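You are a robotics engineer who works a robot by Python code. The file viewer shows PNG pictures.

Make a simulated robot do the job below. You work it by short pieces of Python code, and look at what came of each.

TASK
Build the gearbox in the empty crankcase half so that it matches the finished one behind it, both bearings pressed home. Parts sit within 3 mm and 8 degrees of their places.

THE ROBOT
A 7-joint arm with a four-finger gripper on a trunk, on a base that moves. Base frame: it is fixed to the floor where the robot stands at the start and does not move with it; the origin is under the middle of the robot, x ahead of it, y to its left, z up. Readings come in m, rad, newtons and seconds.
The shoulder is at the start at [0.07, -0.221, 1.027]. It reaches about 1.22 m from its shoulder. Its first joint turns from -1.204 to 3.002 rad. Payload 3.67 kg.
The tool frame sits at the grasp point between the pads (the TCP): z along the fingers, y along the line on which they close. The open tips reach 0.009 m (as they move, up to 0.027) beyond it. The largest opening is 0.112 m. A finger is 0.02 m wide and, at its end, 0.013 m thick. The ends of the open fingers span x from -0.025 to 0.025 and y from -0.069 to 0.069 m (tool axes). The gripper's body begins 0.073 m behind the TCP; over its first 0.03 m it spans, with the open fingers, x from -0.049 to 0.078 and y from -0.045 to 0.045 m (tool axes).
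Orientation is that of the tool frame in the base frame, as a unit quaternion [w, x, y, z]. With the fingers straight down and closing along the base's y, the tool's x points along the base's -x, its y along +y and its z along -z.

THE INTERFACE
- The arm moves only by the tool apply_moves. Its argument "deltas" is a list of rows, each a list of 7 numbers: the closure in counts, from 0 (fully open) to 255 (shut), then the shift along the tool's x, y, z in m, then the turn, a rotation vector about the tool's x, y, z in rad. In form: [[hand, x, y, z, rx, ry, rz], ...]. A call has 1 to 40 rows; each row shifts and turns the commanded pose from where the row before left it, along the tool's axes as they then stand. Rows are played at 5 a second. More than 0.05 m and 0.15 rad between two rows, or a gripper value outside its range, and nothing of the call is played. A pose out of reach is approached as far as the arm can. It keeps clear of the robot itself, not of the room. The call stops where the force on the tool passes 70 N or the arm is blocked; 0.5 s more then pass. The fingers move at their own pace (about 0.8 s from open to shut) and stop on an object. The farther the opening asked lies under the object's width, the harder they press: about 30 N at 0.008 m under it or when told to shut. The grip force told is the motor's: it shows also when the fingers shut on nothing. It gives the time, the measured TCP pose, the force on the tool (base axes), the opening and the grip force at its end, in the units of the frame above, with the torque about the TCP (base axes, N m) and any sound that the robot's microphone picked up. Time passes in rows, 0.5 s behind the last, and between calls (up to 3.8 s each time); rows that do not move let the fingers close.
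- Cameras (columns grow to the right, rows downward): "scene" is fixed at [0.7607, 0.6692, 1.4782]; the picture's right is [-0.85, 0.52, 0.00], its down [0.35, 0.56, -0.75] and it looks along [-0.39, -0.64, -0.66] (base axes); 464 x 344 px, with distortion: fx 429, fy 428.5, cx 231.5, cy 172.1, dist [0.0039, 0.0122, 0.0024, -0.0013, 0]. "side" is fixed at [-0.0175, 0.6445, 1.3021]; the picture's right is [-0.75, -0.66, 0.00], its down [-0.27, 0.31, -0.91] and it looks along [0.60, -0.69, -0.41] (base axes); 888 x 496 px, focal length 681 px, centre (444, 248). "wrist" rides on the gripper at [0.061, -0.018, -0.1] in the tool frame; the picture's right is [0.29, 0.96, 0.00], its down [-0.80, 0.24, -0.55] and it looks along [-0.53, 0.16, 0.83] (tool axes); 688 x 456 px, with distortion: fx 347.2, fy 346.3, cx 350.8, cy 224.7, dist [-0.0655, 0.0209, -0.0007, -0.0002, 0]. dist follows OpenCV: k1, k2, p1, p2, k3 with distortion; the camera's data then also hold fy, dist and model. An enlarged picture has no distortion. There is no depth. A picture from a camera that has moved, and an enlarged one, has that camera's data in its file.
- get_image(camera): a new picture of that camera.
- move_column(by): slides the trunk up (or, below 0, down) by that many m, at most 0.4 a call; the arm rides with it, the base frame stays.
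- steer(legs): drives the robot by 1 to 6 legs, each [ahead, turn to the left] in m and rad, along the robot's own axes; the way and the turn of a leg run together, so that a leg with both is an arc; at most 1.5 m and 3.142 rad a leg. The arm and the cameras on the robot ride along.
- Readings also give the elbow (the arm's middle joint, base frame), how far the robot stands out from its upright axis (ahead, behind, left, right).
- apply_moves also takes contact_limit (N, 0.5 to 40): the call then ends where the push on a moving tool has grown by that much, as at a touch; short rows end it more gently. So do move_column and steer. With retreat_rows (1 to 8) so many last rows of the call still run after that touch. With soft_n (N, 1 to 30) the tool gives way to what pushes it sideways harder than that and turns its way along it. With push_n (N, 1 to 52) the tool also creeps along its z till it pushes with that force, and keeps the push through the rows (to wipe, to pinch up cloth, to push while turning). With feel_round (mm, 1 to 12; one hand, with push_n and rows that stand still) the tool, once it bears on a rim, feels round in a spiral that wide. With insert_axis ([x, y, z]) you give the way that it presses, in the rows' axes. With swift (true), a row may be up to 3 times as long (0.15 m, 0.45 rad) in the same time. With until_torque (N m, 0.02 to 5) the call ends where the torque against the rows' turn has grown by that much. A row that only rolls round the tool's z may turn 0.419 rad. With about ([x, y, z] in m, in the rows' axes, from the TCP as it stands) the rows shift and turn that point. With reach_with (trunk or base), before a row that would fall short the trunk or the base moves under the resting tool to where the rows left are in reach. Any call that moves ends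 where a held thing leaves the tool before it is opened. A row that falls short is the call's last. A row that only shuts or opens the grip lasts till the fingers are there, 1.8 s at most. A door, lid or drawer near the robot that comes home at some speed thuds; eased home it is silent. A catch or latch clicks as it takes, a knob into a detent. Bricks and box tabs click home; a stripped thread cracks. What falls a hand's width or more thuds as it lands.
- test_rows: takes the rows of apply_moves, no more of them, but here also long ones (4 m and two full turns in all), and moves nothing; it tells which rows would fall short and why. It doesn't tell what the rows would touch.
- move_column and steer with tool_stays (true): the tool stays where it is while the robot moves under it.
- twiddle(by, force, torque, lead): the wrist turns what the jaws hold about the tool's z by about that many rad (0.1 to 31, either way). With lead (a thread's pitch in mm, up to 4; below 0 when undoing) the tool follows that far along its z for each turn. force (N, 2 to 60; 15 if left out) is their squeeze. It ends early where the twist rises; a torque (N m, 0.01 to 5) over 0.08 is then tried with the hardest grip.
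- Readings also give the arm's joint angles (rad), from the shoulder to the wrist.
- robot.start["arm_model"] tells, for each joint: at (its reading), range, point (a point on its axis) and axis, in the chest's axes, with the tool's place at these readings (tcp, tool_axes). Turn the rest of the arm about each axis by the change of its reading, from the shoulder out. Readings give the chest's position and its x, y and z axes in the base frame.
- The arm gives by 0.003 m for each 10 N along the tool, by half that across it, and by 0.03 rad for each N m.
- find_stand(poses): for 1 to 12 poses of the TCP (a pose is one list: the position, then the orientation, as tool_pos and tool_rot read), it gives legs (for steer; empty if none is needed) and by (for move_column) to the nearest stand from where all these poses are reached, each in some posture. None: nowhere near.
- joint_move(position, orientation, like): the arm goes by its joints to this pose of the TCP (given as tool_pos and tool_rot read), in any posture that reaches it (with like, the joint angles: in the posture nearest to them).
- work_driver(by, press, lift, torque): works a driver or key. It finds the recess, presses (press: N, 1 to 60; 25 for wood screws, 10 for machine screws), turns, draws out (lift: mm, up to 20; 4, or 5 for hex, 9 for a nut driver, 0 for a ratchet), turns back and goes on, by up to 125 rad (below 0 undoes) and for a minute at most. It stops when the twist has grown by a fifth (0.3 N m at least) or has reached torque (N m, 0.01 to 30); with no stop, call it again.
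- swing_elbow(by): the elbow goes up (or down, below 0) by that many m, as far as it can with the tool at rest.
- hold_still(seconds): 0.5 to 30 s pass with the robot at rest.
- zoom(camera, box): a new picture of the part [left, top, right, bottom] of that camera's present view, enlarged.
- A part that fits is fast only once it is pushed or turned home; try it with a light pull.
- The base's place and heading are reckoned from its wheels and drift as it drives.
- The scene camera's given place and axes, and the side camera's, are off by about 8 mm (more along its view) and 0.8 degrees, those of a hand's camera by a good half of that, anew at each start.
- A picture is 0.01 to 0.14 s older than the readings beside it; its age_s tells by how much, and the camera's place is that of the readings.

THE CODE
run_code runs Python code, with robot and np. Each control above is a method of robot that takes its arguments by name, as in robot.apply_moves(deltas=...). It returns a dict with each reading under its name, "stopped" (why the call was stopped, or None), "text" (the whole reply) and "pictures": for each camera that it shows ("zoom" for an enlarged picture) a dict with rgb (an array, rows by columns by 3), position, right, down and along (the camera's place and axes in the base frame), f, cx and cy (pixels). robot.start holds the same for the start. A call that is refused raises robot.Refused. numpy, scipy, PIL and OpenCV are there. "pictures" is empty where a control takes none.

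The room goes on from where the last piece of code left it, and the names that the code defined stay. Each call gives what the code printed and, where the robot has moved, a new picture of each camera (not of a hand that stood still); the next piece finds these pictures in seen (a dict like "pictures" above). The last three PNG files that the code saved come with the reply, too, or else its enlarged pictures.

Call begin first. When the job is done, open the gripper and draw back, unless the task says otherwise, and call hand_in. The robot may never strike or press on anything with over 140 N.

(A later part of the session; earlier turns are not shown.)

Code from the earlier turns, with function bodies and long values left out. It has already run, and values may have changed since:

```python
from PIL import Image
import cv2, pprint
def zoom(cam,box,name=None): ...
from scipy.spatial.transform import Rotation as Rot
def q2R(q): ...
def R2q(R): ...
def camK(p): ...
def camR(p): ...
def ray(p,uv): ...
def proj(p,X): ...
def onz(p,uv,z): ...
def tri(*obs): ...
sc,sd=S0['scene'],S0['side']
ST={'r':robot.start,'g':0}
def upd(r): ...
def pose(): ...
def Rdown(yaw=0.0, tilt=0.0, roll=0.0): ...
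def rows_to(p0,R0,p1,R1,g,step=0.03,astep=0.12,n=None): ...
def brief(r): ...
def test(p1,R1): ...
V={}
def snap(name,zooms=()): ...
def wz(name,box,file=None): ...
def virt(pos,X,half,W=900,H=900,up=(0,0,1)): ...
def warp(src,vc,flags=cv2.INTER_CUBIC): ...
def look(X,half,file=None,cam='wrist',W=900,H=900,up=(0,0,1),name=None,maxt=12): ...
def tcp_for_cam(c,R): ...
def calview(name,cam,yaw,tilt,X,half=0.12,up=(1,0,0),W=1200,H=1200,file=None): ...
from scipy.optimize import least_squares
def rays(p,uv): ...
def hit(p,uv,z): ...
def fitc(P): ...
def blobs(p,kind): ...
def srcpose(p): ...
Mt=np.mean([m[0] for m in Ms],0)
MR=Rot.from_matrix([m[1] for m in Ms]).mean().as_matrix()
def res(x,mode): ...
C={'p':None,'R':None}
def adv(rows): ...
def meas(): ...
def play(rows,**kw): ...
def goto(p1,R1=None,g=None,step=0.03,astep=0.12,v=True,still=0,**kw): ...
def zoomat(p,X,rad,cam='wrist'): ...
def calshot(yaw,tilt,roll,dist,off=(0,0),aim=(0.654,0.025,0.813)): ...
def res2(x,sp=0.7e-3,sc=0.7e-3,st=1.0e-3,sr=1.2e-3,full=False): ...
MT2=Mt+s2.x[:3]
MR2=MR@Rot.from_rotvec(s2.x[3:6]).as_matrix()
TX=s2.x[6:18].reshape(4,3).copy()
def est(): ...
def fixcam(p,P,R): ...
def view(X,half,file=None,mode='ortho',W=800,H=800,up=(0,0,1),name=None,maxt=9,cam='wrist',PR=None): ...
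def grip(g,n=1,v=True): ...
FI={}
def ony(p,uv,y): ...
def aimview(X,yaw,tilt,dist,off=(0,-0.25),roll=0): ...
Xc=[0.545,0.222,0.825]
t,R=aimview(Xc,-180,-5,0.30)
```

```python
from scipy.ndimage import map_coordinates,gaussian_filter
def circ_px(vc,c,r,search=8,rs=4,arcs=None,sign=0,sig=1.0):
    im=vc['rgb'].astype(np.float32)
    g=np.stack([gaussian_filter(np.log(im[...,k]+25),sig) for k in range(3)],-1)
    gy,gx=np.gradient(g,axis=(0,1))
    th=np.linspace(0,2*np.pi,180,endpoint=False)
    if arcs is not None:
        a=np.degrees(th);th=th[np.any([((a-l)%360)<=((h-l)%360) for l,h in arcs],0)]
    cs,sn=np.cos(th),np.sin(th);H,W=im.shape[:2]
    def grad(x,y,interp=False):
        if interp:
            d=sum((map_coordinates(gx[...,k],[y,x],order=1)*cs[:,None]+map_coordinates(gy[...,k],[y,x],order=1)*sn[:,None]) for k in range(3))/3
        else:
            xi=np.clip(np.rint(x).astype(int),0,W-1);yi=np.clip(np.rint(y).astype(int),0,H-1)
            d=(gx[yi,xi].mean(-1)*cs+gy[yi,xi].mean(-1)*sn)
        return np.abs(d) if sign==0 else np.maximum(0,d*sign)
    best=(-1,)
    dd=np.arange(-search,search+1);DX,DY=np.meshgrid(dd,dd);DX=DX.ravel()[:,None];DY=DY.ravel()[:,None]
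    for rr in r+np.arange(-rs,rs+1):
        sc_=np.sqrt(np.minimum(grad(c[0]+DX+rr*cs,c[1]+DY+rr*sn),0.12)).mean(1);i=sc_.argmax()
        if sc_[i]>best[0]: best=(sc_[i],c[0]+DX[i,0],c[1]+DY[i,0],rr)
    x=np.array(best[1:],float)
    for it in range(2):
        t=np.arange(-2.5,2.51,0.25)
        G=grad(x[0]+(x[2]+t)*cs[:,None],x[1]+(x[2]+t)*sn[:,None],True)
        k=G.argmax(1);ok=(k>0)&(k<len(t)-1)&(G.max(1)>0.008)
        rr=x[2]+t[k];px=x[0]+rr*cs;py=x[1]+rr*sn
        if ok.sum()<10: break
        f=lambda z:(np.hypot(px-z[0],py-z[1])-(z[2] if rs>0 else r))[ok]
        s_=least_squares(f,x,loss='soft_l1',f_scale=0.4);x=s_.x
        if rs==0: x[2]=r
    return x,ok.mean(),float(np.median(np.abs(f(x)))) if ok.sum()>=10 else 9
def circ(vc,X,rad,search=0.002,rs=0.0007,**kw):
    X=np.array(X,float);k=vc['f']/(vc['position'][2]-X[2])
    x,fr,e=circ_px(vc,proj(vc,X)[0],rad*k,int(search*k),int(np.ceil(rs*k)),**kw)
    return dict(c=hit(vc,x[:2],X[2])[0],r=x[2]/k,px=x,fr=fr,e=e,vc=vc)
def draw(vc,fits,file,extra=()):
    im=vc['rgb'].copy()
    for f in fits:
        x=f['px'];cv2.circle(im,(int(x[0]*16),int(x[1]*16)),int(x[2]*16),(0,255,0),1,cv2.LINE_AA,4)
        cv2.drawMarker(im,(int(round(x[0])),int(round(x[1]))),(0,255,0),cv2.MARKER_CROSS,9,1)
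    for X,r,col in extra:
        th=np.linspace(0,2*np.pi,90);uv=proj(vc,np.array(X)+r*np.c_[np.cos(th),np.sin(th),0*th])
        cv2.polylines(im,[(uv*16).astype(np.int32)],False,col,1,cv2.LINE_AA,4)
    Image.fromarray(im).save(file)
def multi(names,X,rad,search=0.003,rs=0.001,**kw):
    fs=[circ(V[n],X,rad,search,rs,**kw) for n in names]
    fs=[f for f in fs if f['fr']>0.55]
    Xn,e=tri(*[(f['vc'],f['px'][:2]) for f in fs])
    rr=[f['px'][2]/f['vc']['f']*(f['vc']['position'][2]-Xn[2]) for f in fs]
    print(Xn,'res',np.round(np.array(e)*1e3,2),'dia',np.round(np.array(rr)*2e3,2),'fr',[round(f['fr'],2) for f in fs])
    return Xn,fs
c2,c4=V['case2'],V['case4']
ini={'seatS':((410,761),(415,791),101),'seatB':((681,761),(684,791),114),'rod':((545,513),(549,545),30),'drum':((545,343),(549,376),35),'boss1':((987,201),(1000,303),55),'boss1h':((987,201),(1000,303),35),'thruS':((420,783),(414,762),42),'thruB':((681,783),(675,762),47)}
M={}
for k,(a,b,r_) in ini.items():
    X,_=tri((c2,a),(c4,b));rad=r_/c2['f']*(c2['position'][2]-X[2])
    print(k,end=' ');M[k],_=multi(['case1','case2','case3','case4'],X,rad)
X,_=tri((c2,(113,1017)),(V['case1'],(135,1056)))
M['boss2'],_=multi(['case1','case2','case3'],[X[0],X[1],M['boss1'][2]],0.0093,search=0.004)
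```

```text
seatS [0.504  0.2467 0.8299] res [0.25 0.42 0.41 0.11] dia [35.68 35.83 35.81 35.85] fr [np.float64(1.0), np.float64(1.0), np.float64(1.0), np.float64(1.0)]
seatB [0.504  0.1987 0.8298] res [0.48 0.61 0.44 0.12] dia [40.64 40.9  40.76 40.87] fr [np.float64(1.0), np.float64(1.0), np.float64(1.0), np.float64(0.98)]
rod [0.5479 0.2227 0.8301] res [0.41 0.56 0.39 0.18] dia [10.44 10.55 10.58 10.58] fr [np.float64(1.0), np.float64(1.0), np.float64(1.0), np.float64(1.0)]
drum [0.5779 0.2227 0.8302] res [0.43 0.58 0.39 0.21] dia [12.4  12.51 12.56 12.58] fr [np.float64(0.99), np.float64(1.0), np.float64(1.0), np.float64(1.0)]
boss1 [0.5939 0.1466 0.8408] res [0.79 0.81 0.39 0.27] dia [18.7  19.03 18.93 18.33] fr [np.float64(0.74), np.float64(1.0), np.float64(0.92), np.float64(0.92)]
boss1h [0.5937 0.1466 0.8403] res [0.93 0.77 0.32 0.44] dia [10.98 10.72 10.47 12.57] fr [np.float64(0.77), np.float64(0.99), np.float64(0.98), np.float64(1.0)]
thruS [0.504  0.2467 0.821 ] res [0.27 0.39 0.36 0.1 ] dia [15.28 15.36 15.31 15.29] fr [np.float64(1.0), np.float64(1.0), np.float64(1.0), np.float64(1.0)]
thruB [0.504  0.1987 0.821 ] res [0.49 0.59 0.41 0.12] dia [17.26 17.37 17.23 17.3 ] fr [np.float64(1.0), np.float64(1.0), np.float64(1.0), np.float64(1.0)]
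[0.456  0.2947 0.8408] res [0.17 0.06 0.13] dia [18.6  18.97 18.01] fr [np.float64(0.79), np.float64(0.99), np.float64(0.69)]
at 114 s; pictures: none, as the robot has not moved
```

```python
def fixold(vc):
    c0,Rc=srcpose(vc);cR=Rc@MR.T
    R=Rot.from_matrix([cR,vc['tR']]).mean().as_matrix();P=(vc['tp']+c0-cR@Mt)/2
    A=(R@MR2)@Rc.T@camR(vc);q=dict(vc);q['position']=P+R@MT2;q['right'],q['down'],q['along']=A[:,0],A[:,1],A[:,2];q['P']=P;q['R']=R
    return q
def to_ortho(q,X,half,W=1000,H=1000):
    pos=q['position'];X=np.array(X,float);dz=pos[2]-X[2];f=W/2/half*dz
    vc=dict(position=pos,right=np.array([0,-1.,0]),down=np.array([-1.,0,0]),along=np.array([0,0,-1.]),f=f,W=W,H=H,cx=(W-1)/2+f*(X[1]-pos[1])/dz,cy=(H-1)/2+f*(X[0]-pos[0])/dz)
    vc['rgb']=warp(q,vc)[0];return vc
F1,F2,F3=[fixold(V[k]) for k in('f1v','f2v','f3v')]
fp={'silverTop':((760,162),(489,118),(696,393)),'blackTop':((512,215),(230,198),(480,270)),'rodTop':((433,294),(560,272),(465,524)),'drumTop':((267,250),(722,235),(386,658))}
FP={}
for k,(a,b,c) in fp.items():
    FP[k],e=tri((F1,a),(F2,b),(F3,c));print(k,FP[k],np.round(np.array(e)*1e3,2))
def zat(q,uv,axis,r):
    # height of a point on the near side of a cylinder of radius r round a vertical axis
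    o,v=ray(q,uv);d=np.array(axis[:2])-o[:2];h=v[:2];a=h@h;b=-2*h@d;c=d@d-r*r
    t=(-b-np.sqrt(max(0,b*b-4*a*c)))/(2*a);return o[2]+t*v[2]
def dia(q,u0,u1,v,axis):
    a=ray(q,(u0,v))[1][:2];b=ray(q,(u1,v))[1][:2];ang=np.arccos(a@b/np.linalg.norm(a)/np.linalg.norm(b))
    return 2*np.linalg.norm(np.array(axis[:2])-q['position'][:2])*np.sin(ang/2)
sT,bT,rT,dT=[FP[k] for k in fp]
print('dia silver',dia(F1,709,811,220,sT),'black',dia(F2,170,290,230,bT),'rod',dia(F1,397,469,330,rT),dia(F1,393,484,700,rT),'fork boss',dia(F1,2*441-497,497,430,rT),'drum',dia(F1,148,389,400,dT),dia(F1,220,316,300,dT),'washer',dia(F1,662,856,298,sT),dia(F2,132,330,272,bT),'hub',dia(F1,676,841,330,sT),dia(F2,148,315,310,bT))
zf=zat(F1,(438,778),rT,0.006);print('floor',zf)
for n,uv,ax,r_ in [('brg top',(750,757),sT,0.0175),('brg floor',(750,768),sT,0.0175),('S1 bot',(750,735),sT,0.0153),('S1 top',(750,680),sT,0.0153),('S2 bot',(750,642),sT,0.0192),('S2 top',(750,586),sT,0.0192),('S3 bot',(750,545),sT,0.023),('S3 top',(750,487),sT,0.023),('S4 bot',(760,442),sT,0.0288),('S4 top',(760,381),sT,0.0288),('washer bot',(760,319),sT,0.0138),('washer top',(760,307),sT,0.0138),('fork1 bot',(440,597),rT,0.009),('fork1 top',(440,488),rT,0.009),('fork2 top',(440,379),rT,0.009),('drum body top',(267,368),dT,0.015)]:
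    print(n,round((zat(F1,uv,ax,r_)-zf)*1e3,1))
for k in FP: print(k,round((FP[k][2]-zf)*1e3,1))
goto([0.56,0.222,1.05],Rdown(-180,0))
goto([0.56,0.222,1.05],Rdown(-90,0))
t,R=aimview([0.69,0.222,0.865],0,-42,0.27);print(t)
goto([0.56,0.222,1.02],R)
goto(t,R,still=2)
view([0.69,0.222,0.865],0.10,'a.png',mode='persp',W=1200,H=900,name='rack1',maxt=16)
```

```text
silverTop [ 0.8871 -0.02    0.9662] [1.23 0.71 1.09]
blackTop [0.9122 0.0205 0.957 ] [1.15 0.59 1.17]
rodTop [0.8626 0.0234 0.949 ] [1.1  0.59 1.07]
drumTop [0.837  0.0391 0.9569] [0.87 0.4  0.76]
dia silver 0.014703913973924102 black 0.01689319067681535 rod 0.009922277176896232 0.012945816849394703 fork boss 0.015566294712835209 drum 0.030195332111310532 0.01194883399192789 washer 0.028121560496732728 0.027973366385670922 hub 0.023989943162068185 0.023691921116934644
floor 0.8819972376433448
brg top 1.2
brg floor -0.4
S1 bot 3.7
S1 top 11.9
S2 bot 18.7
S2 top 26.7
S3 bot 33.5
S3 top 41.6
S4 bot 49.0
S4 top 57.1
washer bot 63.7
washer top 65.3
fork1 bot 26.9
fork1 top 42.1
fork2 top 56.9
drum body top 62.5
silverTop 84.2
blackTop 75.0
rodTop 67.0
drumTop 74.9
t 114.8 pos [0.5599, 0.2218, 1.0468] rot [0.001, 1.0, -0.001, 0.001] F [0.2, -0.3, 0.3] T [0.0, -0.02, 0.02] w 0.1119 gf 0.1 stop None
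t 118.2 pos [0.5593, 0.2223, 1.0488] rot [0.0, 0.708, 0.706, 0.001] F [-0.2, -0.4, -0.4] T [-0.03, -0.01, 0.01] w 0.1119 gf 0.0 stop None
[0.5689 0.2154 0.9582]
t 121.6 pos [0.5574, 0.2231, 1.0176] rot [0.359, 0.001, 0.933, -0.004] F [-0.6, -0.8, -0.2] T [0.02, 0.01, -0.01] w 0.1119 gf 0.2 stop None
t 122.7 pos [0.5678, 0.2171, 0.9568] rot [0.359, 0.002, 0.933, -0.004] F [-0.4, 0.6, 0.3] T [0.0, 0.01, 0.02] w 0.1119 gf 0.0 stop None
at 123 s; pictures: scene, wrist, side, a.png
```

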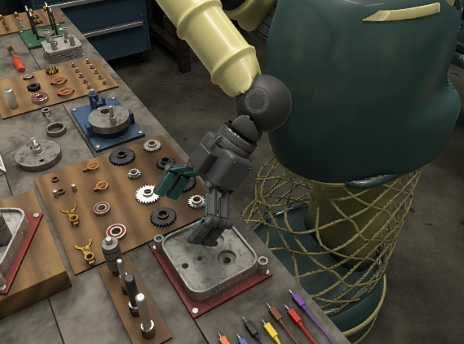

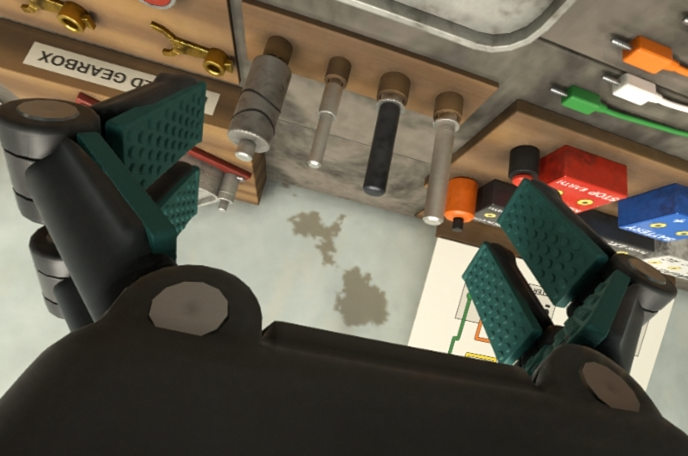

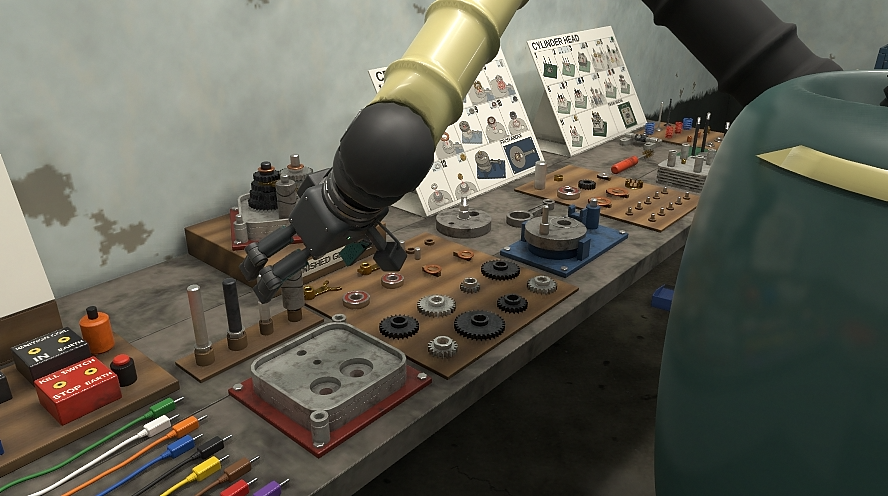

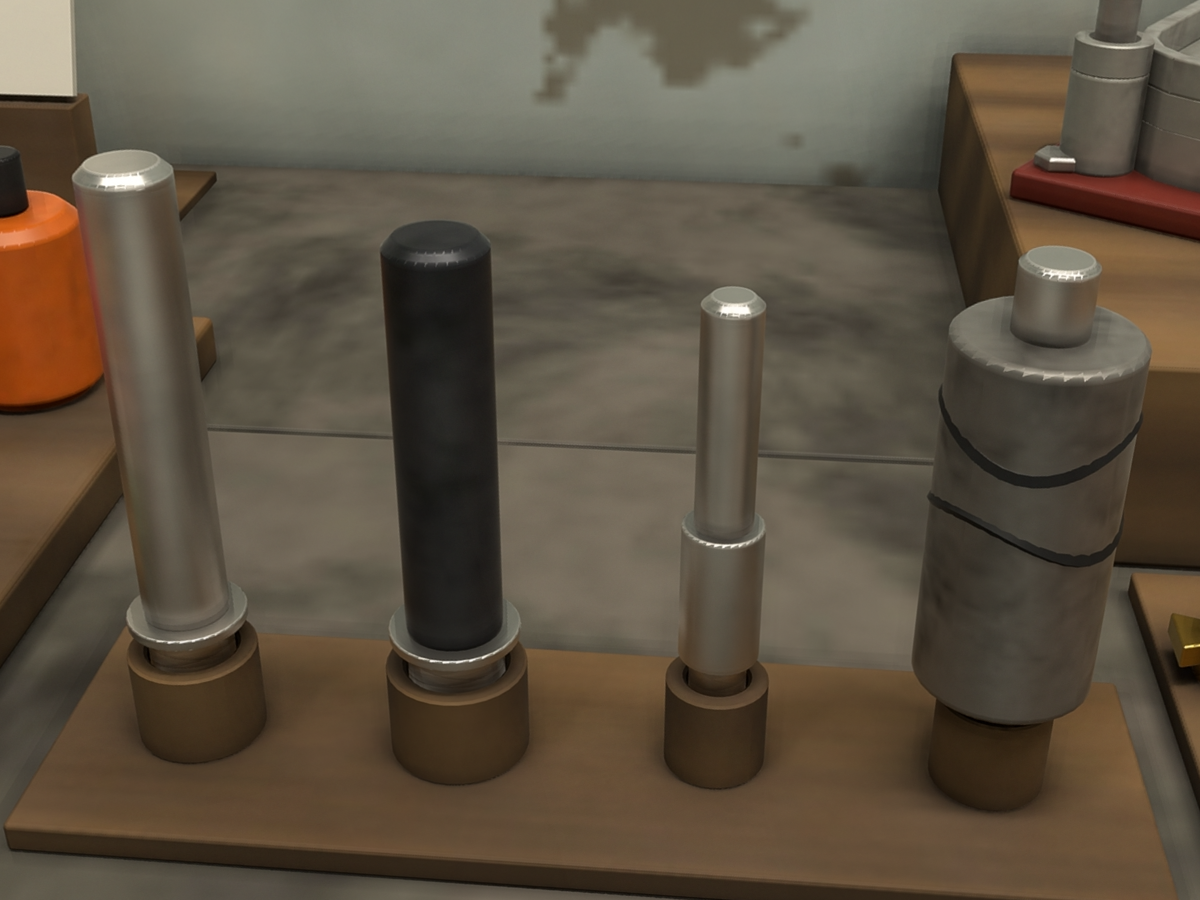

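```python
goto([0.58,0.217,1.03],Rdown(0,-42))
t,R=aimview([0.685,0.222,0.89],0,15,0.27);print(t)
goto(t,R,still=2)
view([0.685,0.222,0.90],0.095,'a.png',W=1200,H=500,name='rack2',maxt=12)
t,R=aimview([0.715,-0.01,0.812],0,-35,0.24);print(t)
goto([0.62,0.05,1.03],R)
goto(t,R,still=2)
view([0.715,-0.015,0.812],0.115,'b.png',mode='persp',W=1400,H=600,name='forks_low',maxt=16)
```

```text
t 123.7 pos [0.5784, 0.2169, 1.0274] rot [0.358, 0.002, 0.934, -0.003] F [-0.4, 0.2, -0.7] T [0.0, 0.01, 0.01] w 0.1119 gf 0.0 stop None
[0.6972 0.2154 1.0423]
t 126.4 pos [0.6942, 0.2154, 1.0419] rot [-0.131, 0.003, 0.991, -0.001] F [-0.6, 0.6, 1.4] T [0.01, -0.01, 0.02] w 0.1119 gf 0.1 stop None
[ 0.6302 -0.0137  0.9015]
t 128.5 pos [0.6189, 0.0477, 1.0286] rot [0.301, 0.0, 0.954, 0.001] F [0.1, -0.2, -0.1] T [-0.02, 0.0, -0.03] w 0.1119 gf 0.0 stop None
t 130.1 pos [0.629, -0.0141, 0.8992] rot [0.302, -0.001, 0.953, -0.002] F [-0.3, -0.4, -0.5] T [0.01, 0.03, 0.0] w 0.1119 gf 0.1 stop None
at 130 s; pictures: scene, wrist, side, a.png, b.png
```

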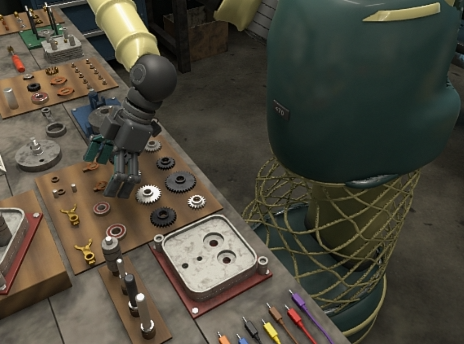

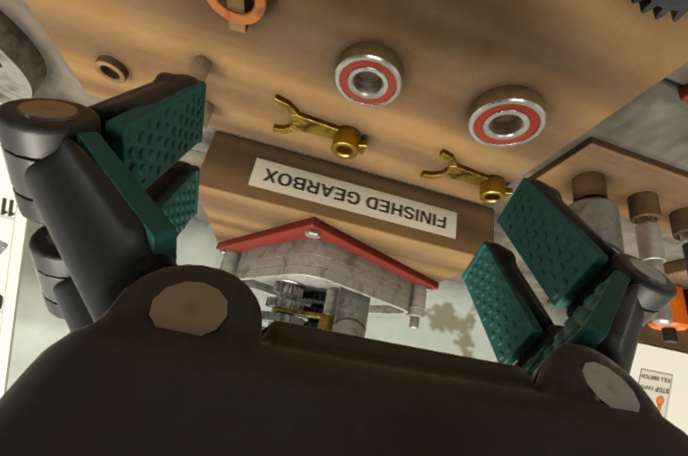

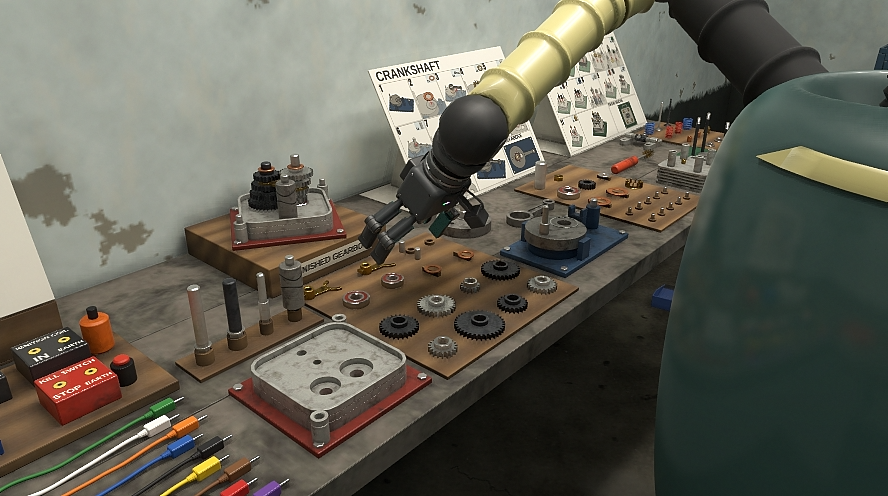

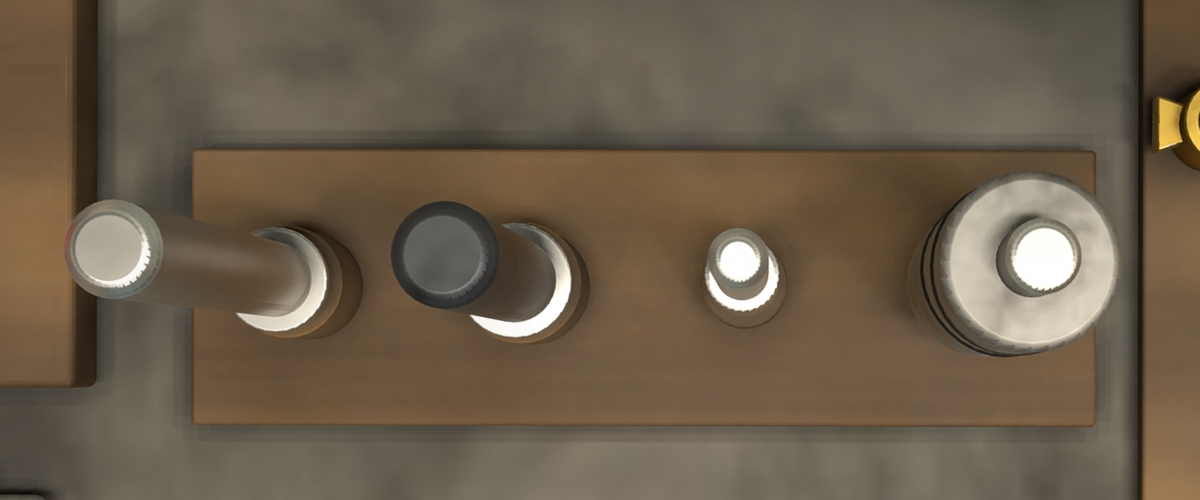

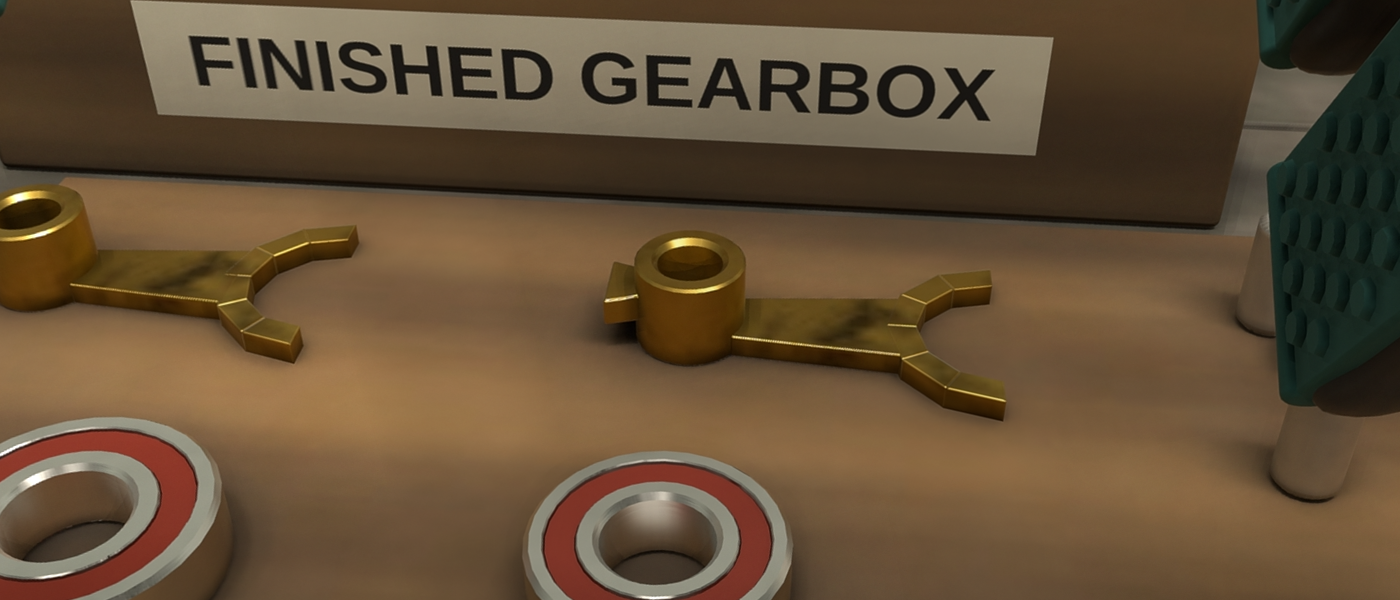

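```python
r1,r2=V['rack1'],V['rack2']
RK={}
for k,(a,b) in {'silver':((122,162),(110,248)),'black':((436,236),(442,252)),'rod':((734,296),(739,260)),'drum':((1060,258),(1043,256))}.items():
    RK[k],e=tri((r1,a),(r2,b));print(k,RK[k],np.round(np.array(e)*1e3,2))
for n,uv,k,r_ in [('silver collar top',(187,642),'silver',0.0105),('silver collar bot',(187,650),'silver',0.0105),('cup top',(195,680),'silver',0.011),('cup bot',(203,762),'silver',0.011),('black collar top',(455,662),'black',0.0115),('cup bot',(460,784),'black',0.012),('rod sh top',(722,548),'rod',0.0065),('rod sh bot',(718,675),'rod',0.0065),('cup bot',(714,788),'rod',0.0085),('drum top',(1048,384),'drum',0.015),('drum bot',(1000,724),'drum',0.015)]:
    print(n,round(zat(r1,uv,RK[k],r_),4))
goto([0.60,0.0,0.98],Rdown(0,-35))
goto([0.555,0.222,0.98],Rdown(0),g=200)
goto([0.555,0.222,0.868],Rdown(0),still=2)
print(est()[0])
r=play([[200,0,0,0.001,0,0,0]]*16,contact_limit=3)
print(r['text']);print(est()[0])
r=upd(robot.hold_still(seconds=1));brief(r)
```

```text
silver [0.6841 0.2942 0.9144] [0.44 0.44]
black [0.6843 0.2464 0.9042] [0.25 0.25]
rod [0.6836 0.2004 0.8965] [0.38 0.38]
drum [0.6837 0.1528 0.9046] [0.2 0.2]
silver collar top 0.8324
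silver collar bot 0.8307
cup top 0.8246
cup bot 0.8065
black collar top 0.8323
cup bot 0.8062
rod sh top 0.8551
rod sh bot 0.8297
cup bot 0.8067
drum top 0.8911
drum bot 0.8294
t 131.1 pos [0.5968, 0.0012, 0.9765] rot [0.302, 0.0, 0.953, -0.002] F [-0.4, 0.4, -0.2] T [-0.01, 0.0, 0.0] w 0.1119 gf 0.0 stop None
t 133.2 pos [0.5521, 0.2224, 0.9764] rot [0.0, 0.0, 1.0, -0.001] F [0.2, -0.4, -0.1] T [0.0, -0.02, -0.02] w 0.0235 gf 0.1 stop None
t 134.7 pos [0.5531, 0.2243, 0.8667] rot [0.0, 0.0, 1.0, -0.001] F [0.1, -0.2, 0.7] T [-0.02, -0.01, 0.01] w 0.0235 gf 0.2 stop None
[0.5538 0.2238 0.867 ]
time: 137.4
tool_pos: [0.5538, 0.2219, 0.8576]
tool_rot: [0.0, 0.0, 1.0, -0.001]
ft_force: [-0.9, 0.0, 0.8]
torque: [0.01, -0.04, 0.01]
width: 0.0235
grasp_force: 0.4
joint angles: [1.962, 0.099, 1.297, 1.854, 1.899, 1.255, -1.496]
elbow: [0.5537, -0.2387, 1.2183]
joints allow a turn about the tool's z of: [4.014, -1.571]
trunk travel left (down, up): [-0.476, 0.364]
robot x, y, heading: [-0.0002, -0.006, -0.002]
stands out: [0.648, 0.28, 0.3, 0.319]
chest position: [-0.0008, -0.0, 1.0275]
chest axes: [[1.0, 0.0, -0.0001], [0.0, 1.0, 0.0001], [0.0001, -0.0001, 1.0]]
stopped in row 11: the force on the tool changed by as much as was asked; the commanded pose now lies on the row's line, as far along as the tool got
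[0.5544 0.2223 0.8578]
t 138.4 pos [0.5538, 0.2219, 0.8576] rot [0.0, 0.0, 1.0, -0.001] F [0.2, -1.3, 0.7] T [0.01, -0.01, 0.02] w 0.0235 gf 0.3 stop None
at 138 s; pictures: scene, wrist, side
```

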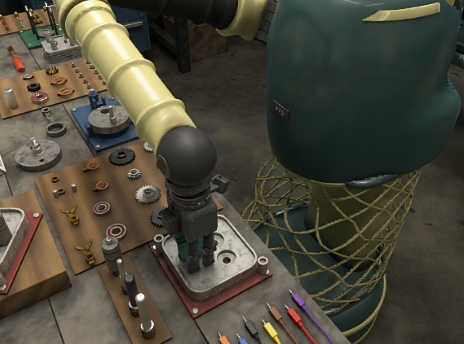

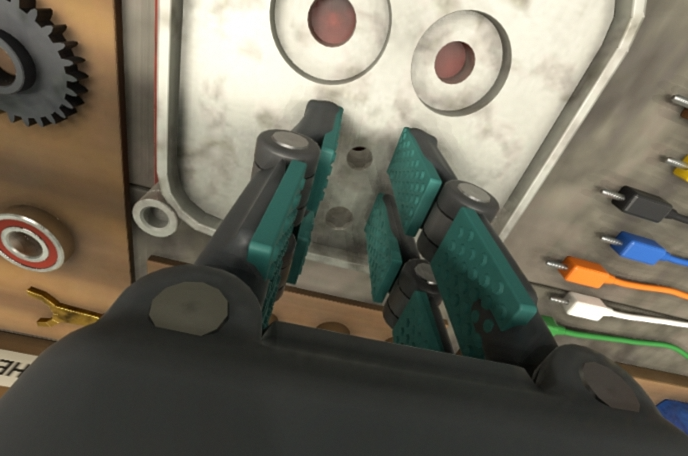

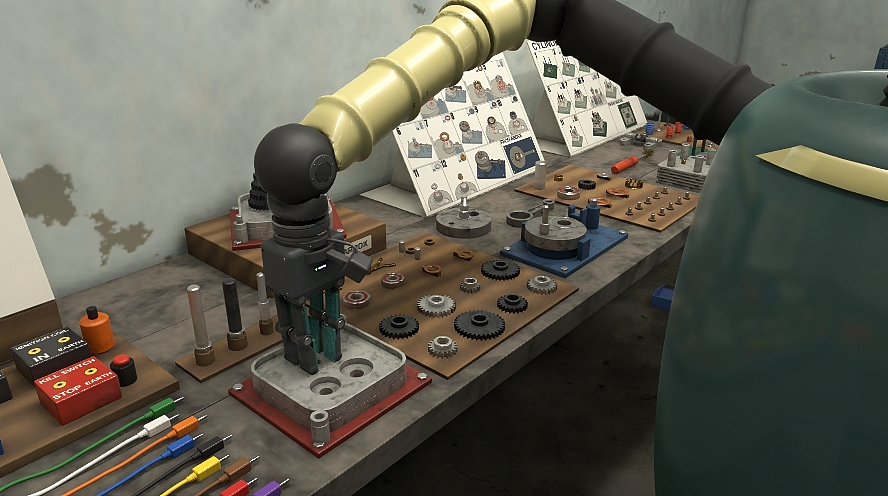

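```python
import re
def play(rows,**kw):
    r=None
    for i in range(0,len(rows),40):
        ch=rows[i:i+40]
        r=upd(robot.apply_moves(deltas=ch,**kw)); ST['g']=ch[-1][0]
        if 'push_n' in kw or 'soft_n' in kw:
            P,R,_=est();C['p']=P;C['R']=C['R'] if 'soft_n' not in kw else R
            if r['stopped']: break
        elif r['stopped']:
            m=re.search(r'stopped in row (\d+)',r['text'])
            P,R,_=est()
            if m and "on the row's line" in r['text']:
                k=int(m.group(1))-1;adv(ch[:k]);d=C['R']@np.array(ch[k][1:4]);ST['g']=ch[k][0]
                if np.linalg.norm(d)>1e-9:
                    d/=np.linalg.norm(d);C['p']=C['p']+d*((P-C['p'])@d)
            else: C['p'],C['R']=P,R;print('RESET:',r['stopped'])
            break
        else: adv(ch)
    return r
def rel(d,g=None,step=0.01,still=1,v=False,**kw):
    return goto(C['p']+np.array(d,float),None,g,step=step,still=still,v=v,**kw)
LM={'seatS':([0.5040,0.2467,0.830],0.0179),'seatB':([0.5040,0.1987,0.830],0.0204),'rod':([0.5479,0.2227,0.830],0.00528),'drum':([0.5779,0.2227,0.830],0.00627),
    'thruS':([0.5040,0.2467,0.821],0.00766),'thruB':([0.5040,0.1987,0.821],0.00865),'boss1':([0.5939,0.1466,0.841],0.0095),'boss2':([0.456,0.2947,0.841],0.0095)}
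def patch(X,half,P,R,p,W=400):
    pc=fixcam(p,P,R);uv=proj(pc,X)[0]
    if not(5<uv[0]<683 and 5<uv[1]<340): return None
    z=zoomat(pc,X,half*1.1)
    return to_ortho(fixcam(z,P,R),X,half,W,W)
def locate(names,v=True,file=None,extra={}):
    P,R,p=est();obs=[];ims=[]
    for n in names:
        X,rad=(extra.get(n) or LM[n])[:2];X=np.array(X,float)
        vc=patch(X,rad+0.005,P,R,p,W=int((rad+0.005)*2/0.0001) if rad<0.012 else 360)
        if vc is None: continue
        f=circ(vc,X,rad,search=0.0022,rs=0.0001)
        if f['fr']>0.45 and abs(f['r']-rad)<0.00035:
            obs.append((n,X,rad,(R@MR2).T@(f['c']-vc['position']),f))
    def rs_(x):
        Rn=Rot.from_rotvec(x[3:]).as_matrix()@R;c=P+x[:3]+Rn@MT2;o=list(x[:3]/0.5e-3)+list(x[3:]/0.8e-3)
        for n,X,rad,d,f in obs:
            v_=Rn@MR2@d;k=(X[2]-c[2])/v_[2];o+=list((c[:2]+k*v_[:2]-X[:2])/0.07e-3)
        return np.array(o)
    s_=least_squares(rs_,np.zeros(6),x_scale=1e-3,loss='soft_l1',f_scale=2)
    Pn=P+s_.x[:3];Rn=Rot.from_rotvec(s_.x[3:]).as_matrix()@R
    if v: print('loc',Pn,'dP',np.round(s_.x[:3]*1e3,2),'tilt',np.round(np.cross([0,0,-1],Rn[:,2])[:2]*1e3,1),[(o[0],round(float(o[4]['fr']),2)) for o in obs],'res',np.round(np.abs(s_.fun[6:]).max()*0.07,2) if obs else None)
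    return Pn,Rn,p
rel([0,0,0.03])
goto([0.53,0.222,0.89],Rdown(0),still=2)
L=['seatS','seatB','rod','drum','thruS','thruB']
P0,_,_=locate(L);c0=C['p'].copy()
for d in [(0.0005,0,0),(0.0005,0,0),(0.0005,0,0),(-0.0005,0,0),(-0.0005,0,0),(0,0.0005,0),(0,0.0005,0),(0,-0.001,0),(0,0,-0.005),(0,0,-0.005),(0,0,-0.005),(0,0,0.015)]:
    rel(d);P,_,_=locate(L,v=False);print(np.round((C['p']-c0)*1e3,2),np.round((P-P0)*1e3,2))
```

```text
t 140.5 pos [0.5308, 0.2227, 0.8884] rot [0.0, 0.0, 1.0, -0.001] F [-0.7, 0.1, -0.2] T [0.03, -0.03, 0.01] w 0.0235 gf 0.0 stop None
loc [0.532  0.2232 0.8905] dP [0.42 0.3  1.09] tilt [-1.5  1.1] [('seatS', 0.85), ('seatB', 0.86), ('rod', 0.96), ('drum', 1.0), ('thruS', 1.0), ('thruB', 1.0)] res 0.09
[0.5 0.  0. ] [ 0.11 -0.02 -0.37]
[1. 0. 0.] [ 0.07 -0.01 -0.3 ]
[1.5 0.  0. ] [ 0.5  -0.96 -0.61]
[1. 0. 0.] [ 0.   -0.57  0.17]
[0.5 0.  0. ] [-1.04 -0.83  0.09]
[0.5 0.5 0. ] [-0.81 -0.3  -0.92]
[0.5 1.  0. ] [-0.86 -0.4  -0.78]
[0.5 0.  0. ] [-0.84 -0.33 -0.81]
[ 0.5  0.  -5. ] [-0.51 -0.53 -6.43]
[  0.5   0.  -10. ] [ -0.19  -0.73 -11.31]
[  0.5   0.  -15. ] [ -0.52  -0.48 -15.59]
[ 0.5  0.  -0. ] [-0.9  -0.43 -0.97]
at 148 s; pictures: scene, wrist, side, 544_zoom.png, 545_zoom.png, 546_zoom.png
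```

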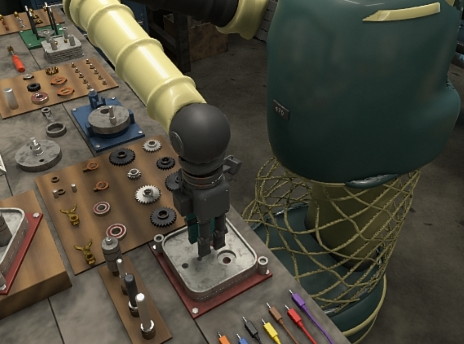

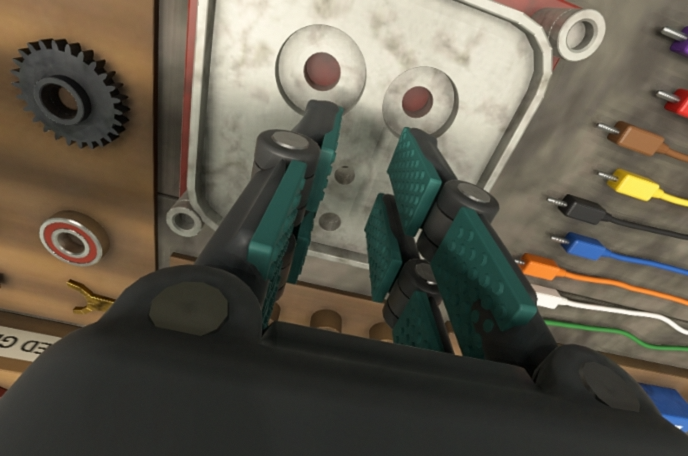

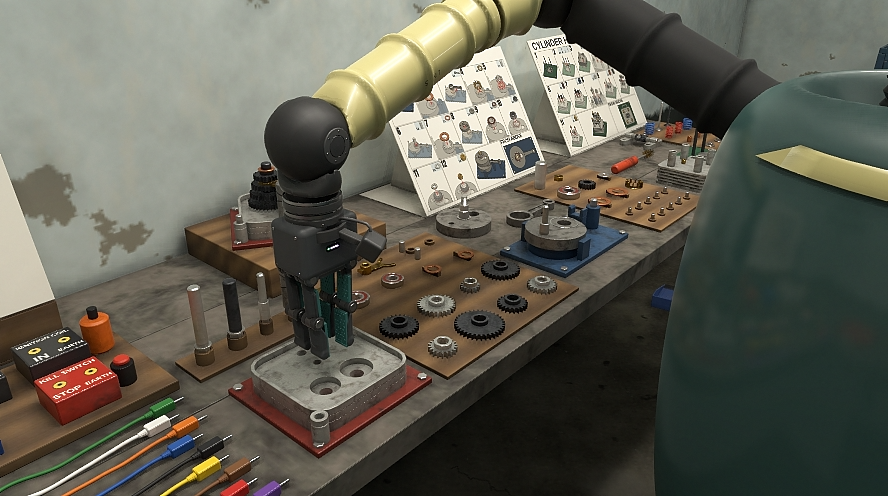

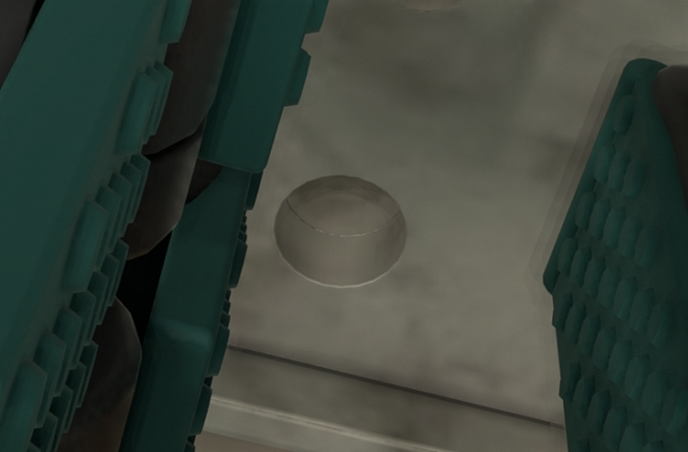

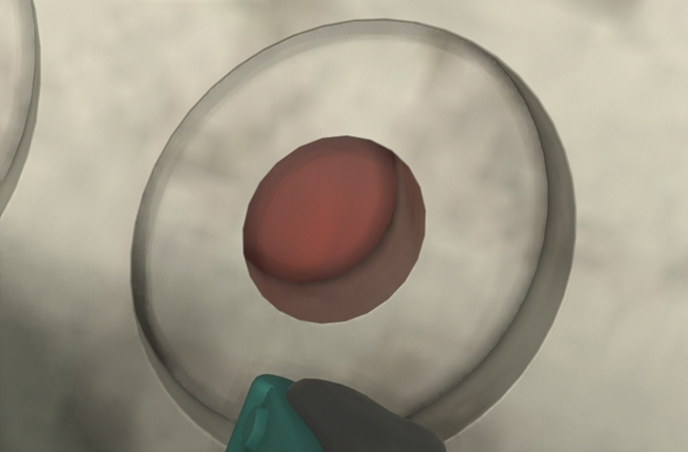

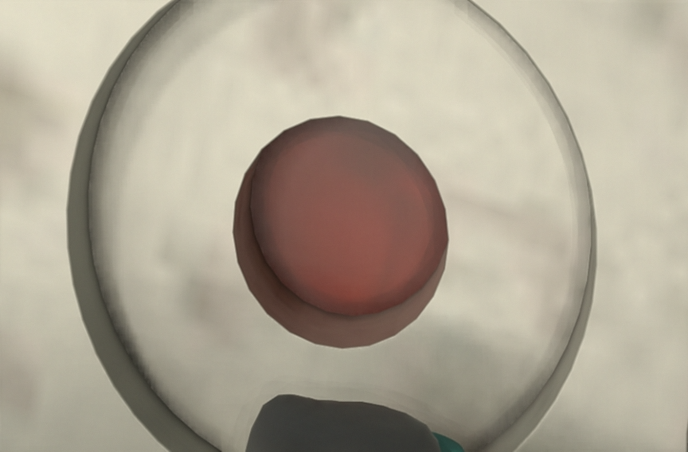

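```python
def gw(w): return int(np.clip(round(np.interp(w,[0,0.0107,0.0239,0.042,0.0587,0.0862,0.112],[255,230,200,160,120,60,0])),0,255))
def see(X,rad,search=0.003,rs=0.0006,half=None,file=None,PRp=None,**kw):
    P,R,p=PRp or est();X=np.array(X,float);half=half or rad+search+0.004
    vc=patch(X,half,P,R,p,W=int(min(500,half*2/0.00008)))
    f=circ(vc,X,rad,search=search,rs=rs,**kw);f['P']=P;f['R']=R
    f['tool']=R.T@(f['c']-P)
    if file: draw(vc,[f],file)
    return f
def level(v=False):
    # take out a steady tilt of the tool
    P,R,_=est();t=np.cross(R[:,2],[0,0,-1.])
    if np.linalg.norm(t)>0.0025:
        goto(C['p'],Rot.from_rotvec(t).as_matrix()@C['R'],v=False,still=1)
    if v: print('tilt was',np.round(t*1e3,1))
def servo(X,rad,z,off=(0,0),tol=0.0004,n=5,file=None,**kw):
    # bring the tool point off (tool x,y) over the circle
    X=np.array(X,float)
    for i in range(n):
        f=see(X,rad,file=file,**kw)
        assert f['fr']>0.35,('lost',f['fr'])
        e=f['c']-(f['P']+f['R']@np.array([off[0],off[1],0]));e[2]=z-f['P'][2]
        print(' servo',f['c'],'r',round(f['r']*1e3,2),'fr',round(f['fr'],2),'err',np.round(e*1e3,2))
        if np.linalg.norm(e[:2])<tol and abs(e[2])<0.001 or i==n-1: break
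        if abs(e[2])<0.001: e[2]=0
        rel(e)
    return f
def travel(xy,z,yaw,g=None,zsafe=0.99,step=0.035):
    if C['p'][2]<zsafe-0.002: goto([C['p'][0],C['p'][1],zsafe],v=False,step=0.025)
    y0=ST.get('yaw',0);n=int(np.ceil(abs(yaw-y0)/120)) or 1;p0=C['p'].copy();p1=np.array([xy[0],xy[1],max(zsafe,z)])
    for i in range(1,n+1):
        r=goto(p0+(p1-p0)*i/n,Rdown(y0+(yaw-y0)*i/n),g,v=False,step=step);assert not r['stopped'],r['stopped']
    ST['yaw']=yaw
    r=goto([xy[0],xy[1],z],v=False,step=0.02,still=1);assert not r['stopped'],r['stopped']
    return r
ST['yaw']=0
travel(TX[0],0.862,0,g=gw(0.052),zsafe=0.96)
level(True)
f=servo(TX[0],0.0165,0.860,file='a.png')
```

```text
tilt was [-2.1  1.5  0. ]
Traceback (most recent call last):
  File "code29", line 39, in <module>
    f=servo(TX[0],0.0165,0.860,file='a.png')
  File "code29", line 21, in servo
    assert f['fr']>0.35,('lost',f['fr'])
           ^^^^^^^^^^^^
AssertionError: ('lost', np.float64(0.06666666666666667))
at 153 s; pictures: scene, wrist, side, a.png
```

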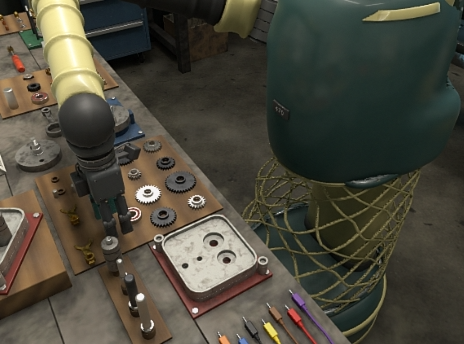

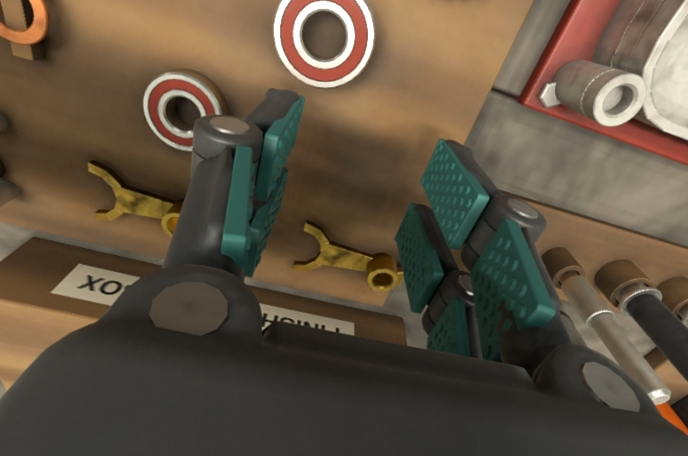

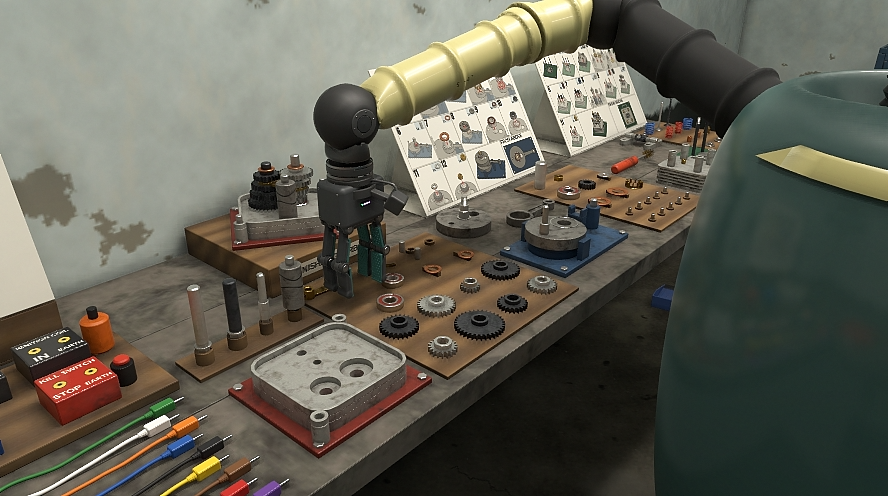

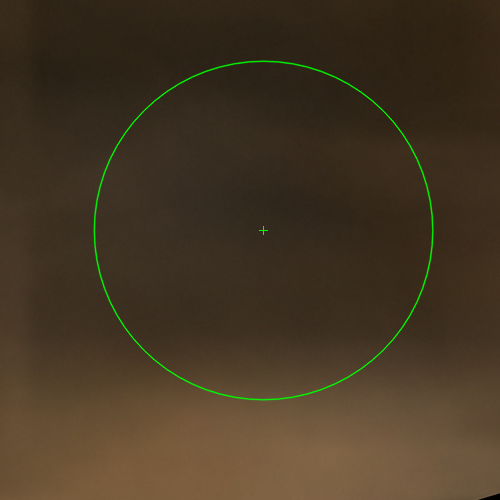

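```python
brief(ST['r']);print(C['p'])
P,R,p=est();pc=fixcam(p,P,R)
print(hit(pc,(323,34),0.8165),hit(pc,(183,110),0.8165))
travel([0.56,0.02],1.06,0,zsafe=1.0)
a=robot.get_image(camera='side')['pictures']['side']['rgb'];b=sd['rgb']
Image.fromarray(np.vstack([cv2.resize(b[180:460,170:640],None,fx=2,fy=2),cv2.resize(a[180:460,170:640],None,fx=2,fy=2)])).save('a.png')
t,R=aimview([0.60,-0.02,0.815],0,8,0.42);goto(t,R,still=2)
view([0.60,-0.04,0.815],0.17,'b.png',W=1100,H=1100,name='board_after',maxt=12)
```

```text
t 152.9 pos [0.6529, 0.0635, 0.8622] rot [0.0, 0.0, 1.0, 0.001] F [0.3, 0.1, 0.4] T [0.0, -0.05, -0.01] w 0.0528 gf 0.1 stop None
[0.6529 0.0643 0.862 ]
[[0.6086 0.0371 0.8165]] [[ 0.6539 -0.0139  0.8165]]
t 157.8 pos [0.5659, -0.0422, 1.1137] rot [-0.068, 0.0, 0.998, 0.0] F [0.3, -0.2, -0.9] T [0.01, -0.01, -0.01] w 0.0528 gf 0.0 stop None
at 158 s; pictures: scene, wrist, side, a.png, b.png
```

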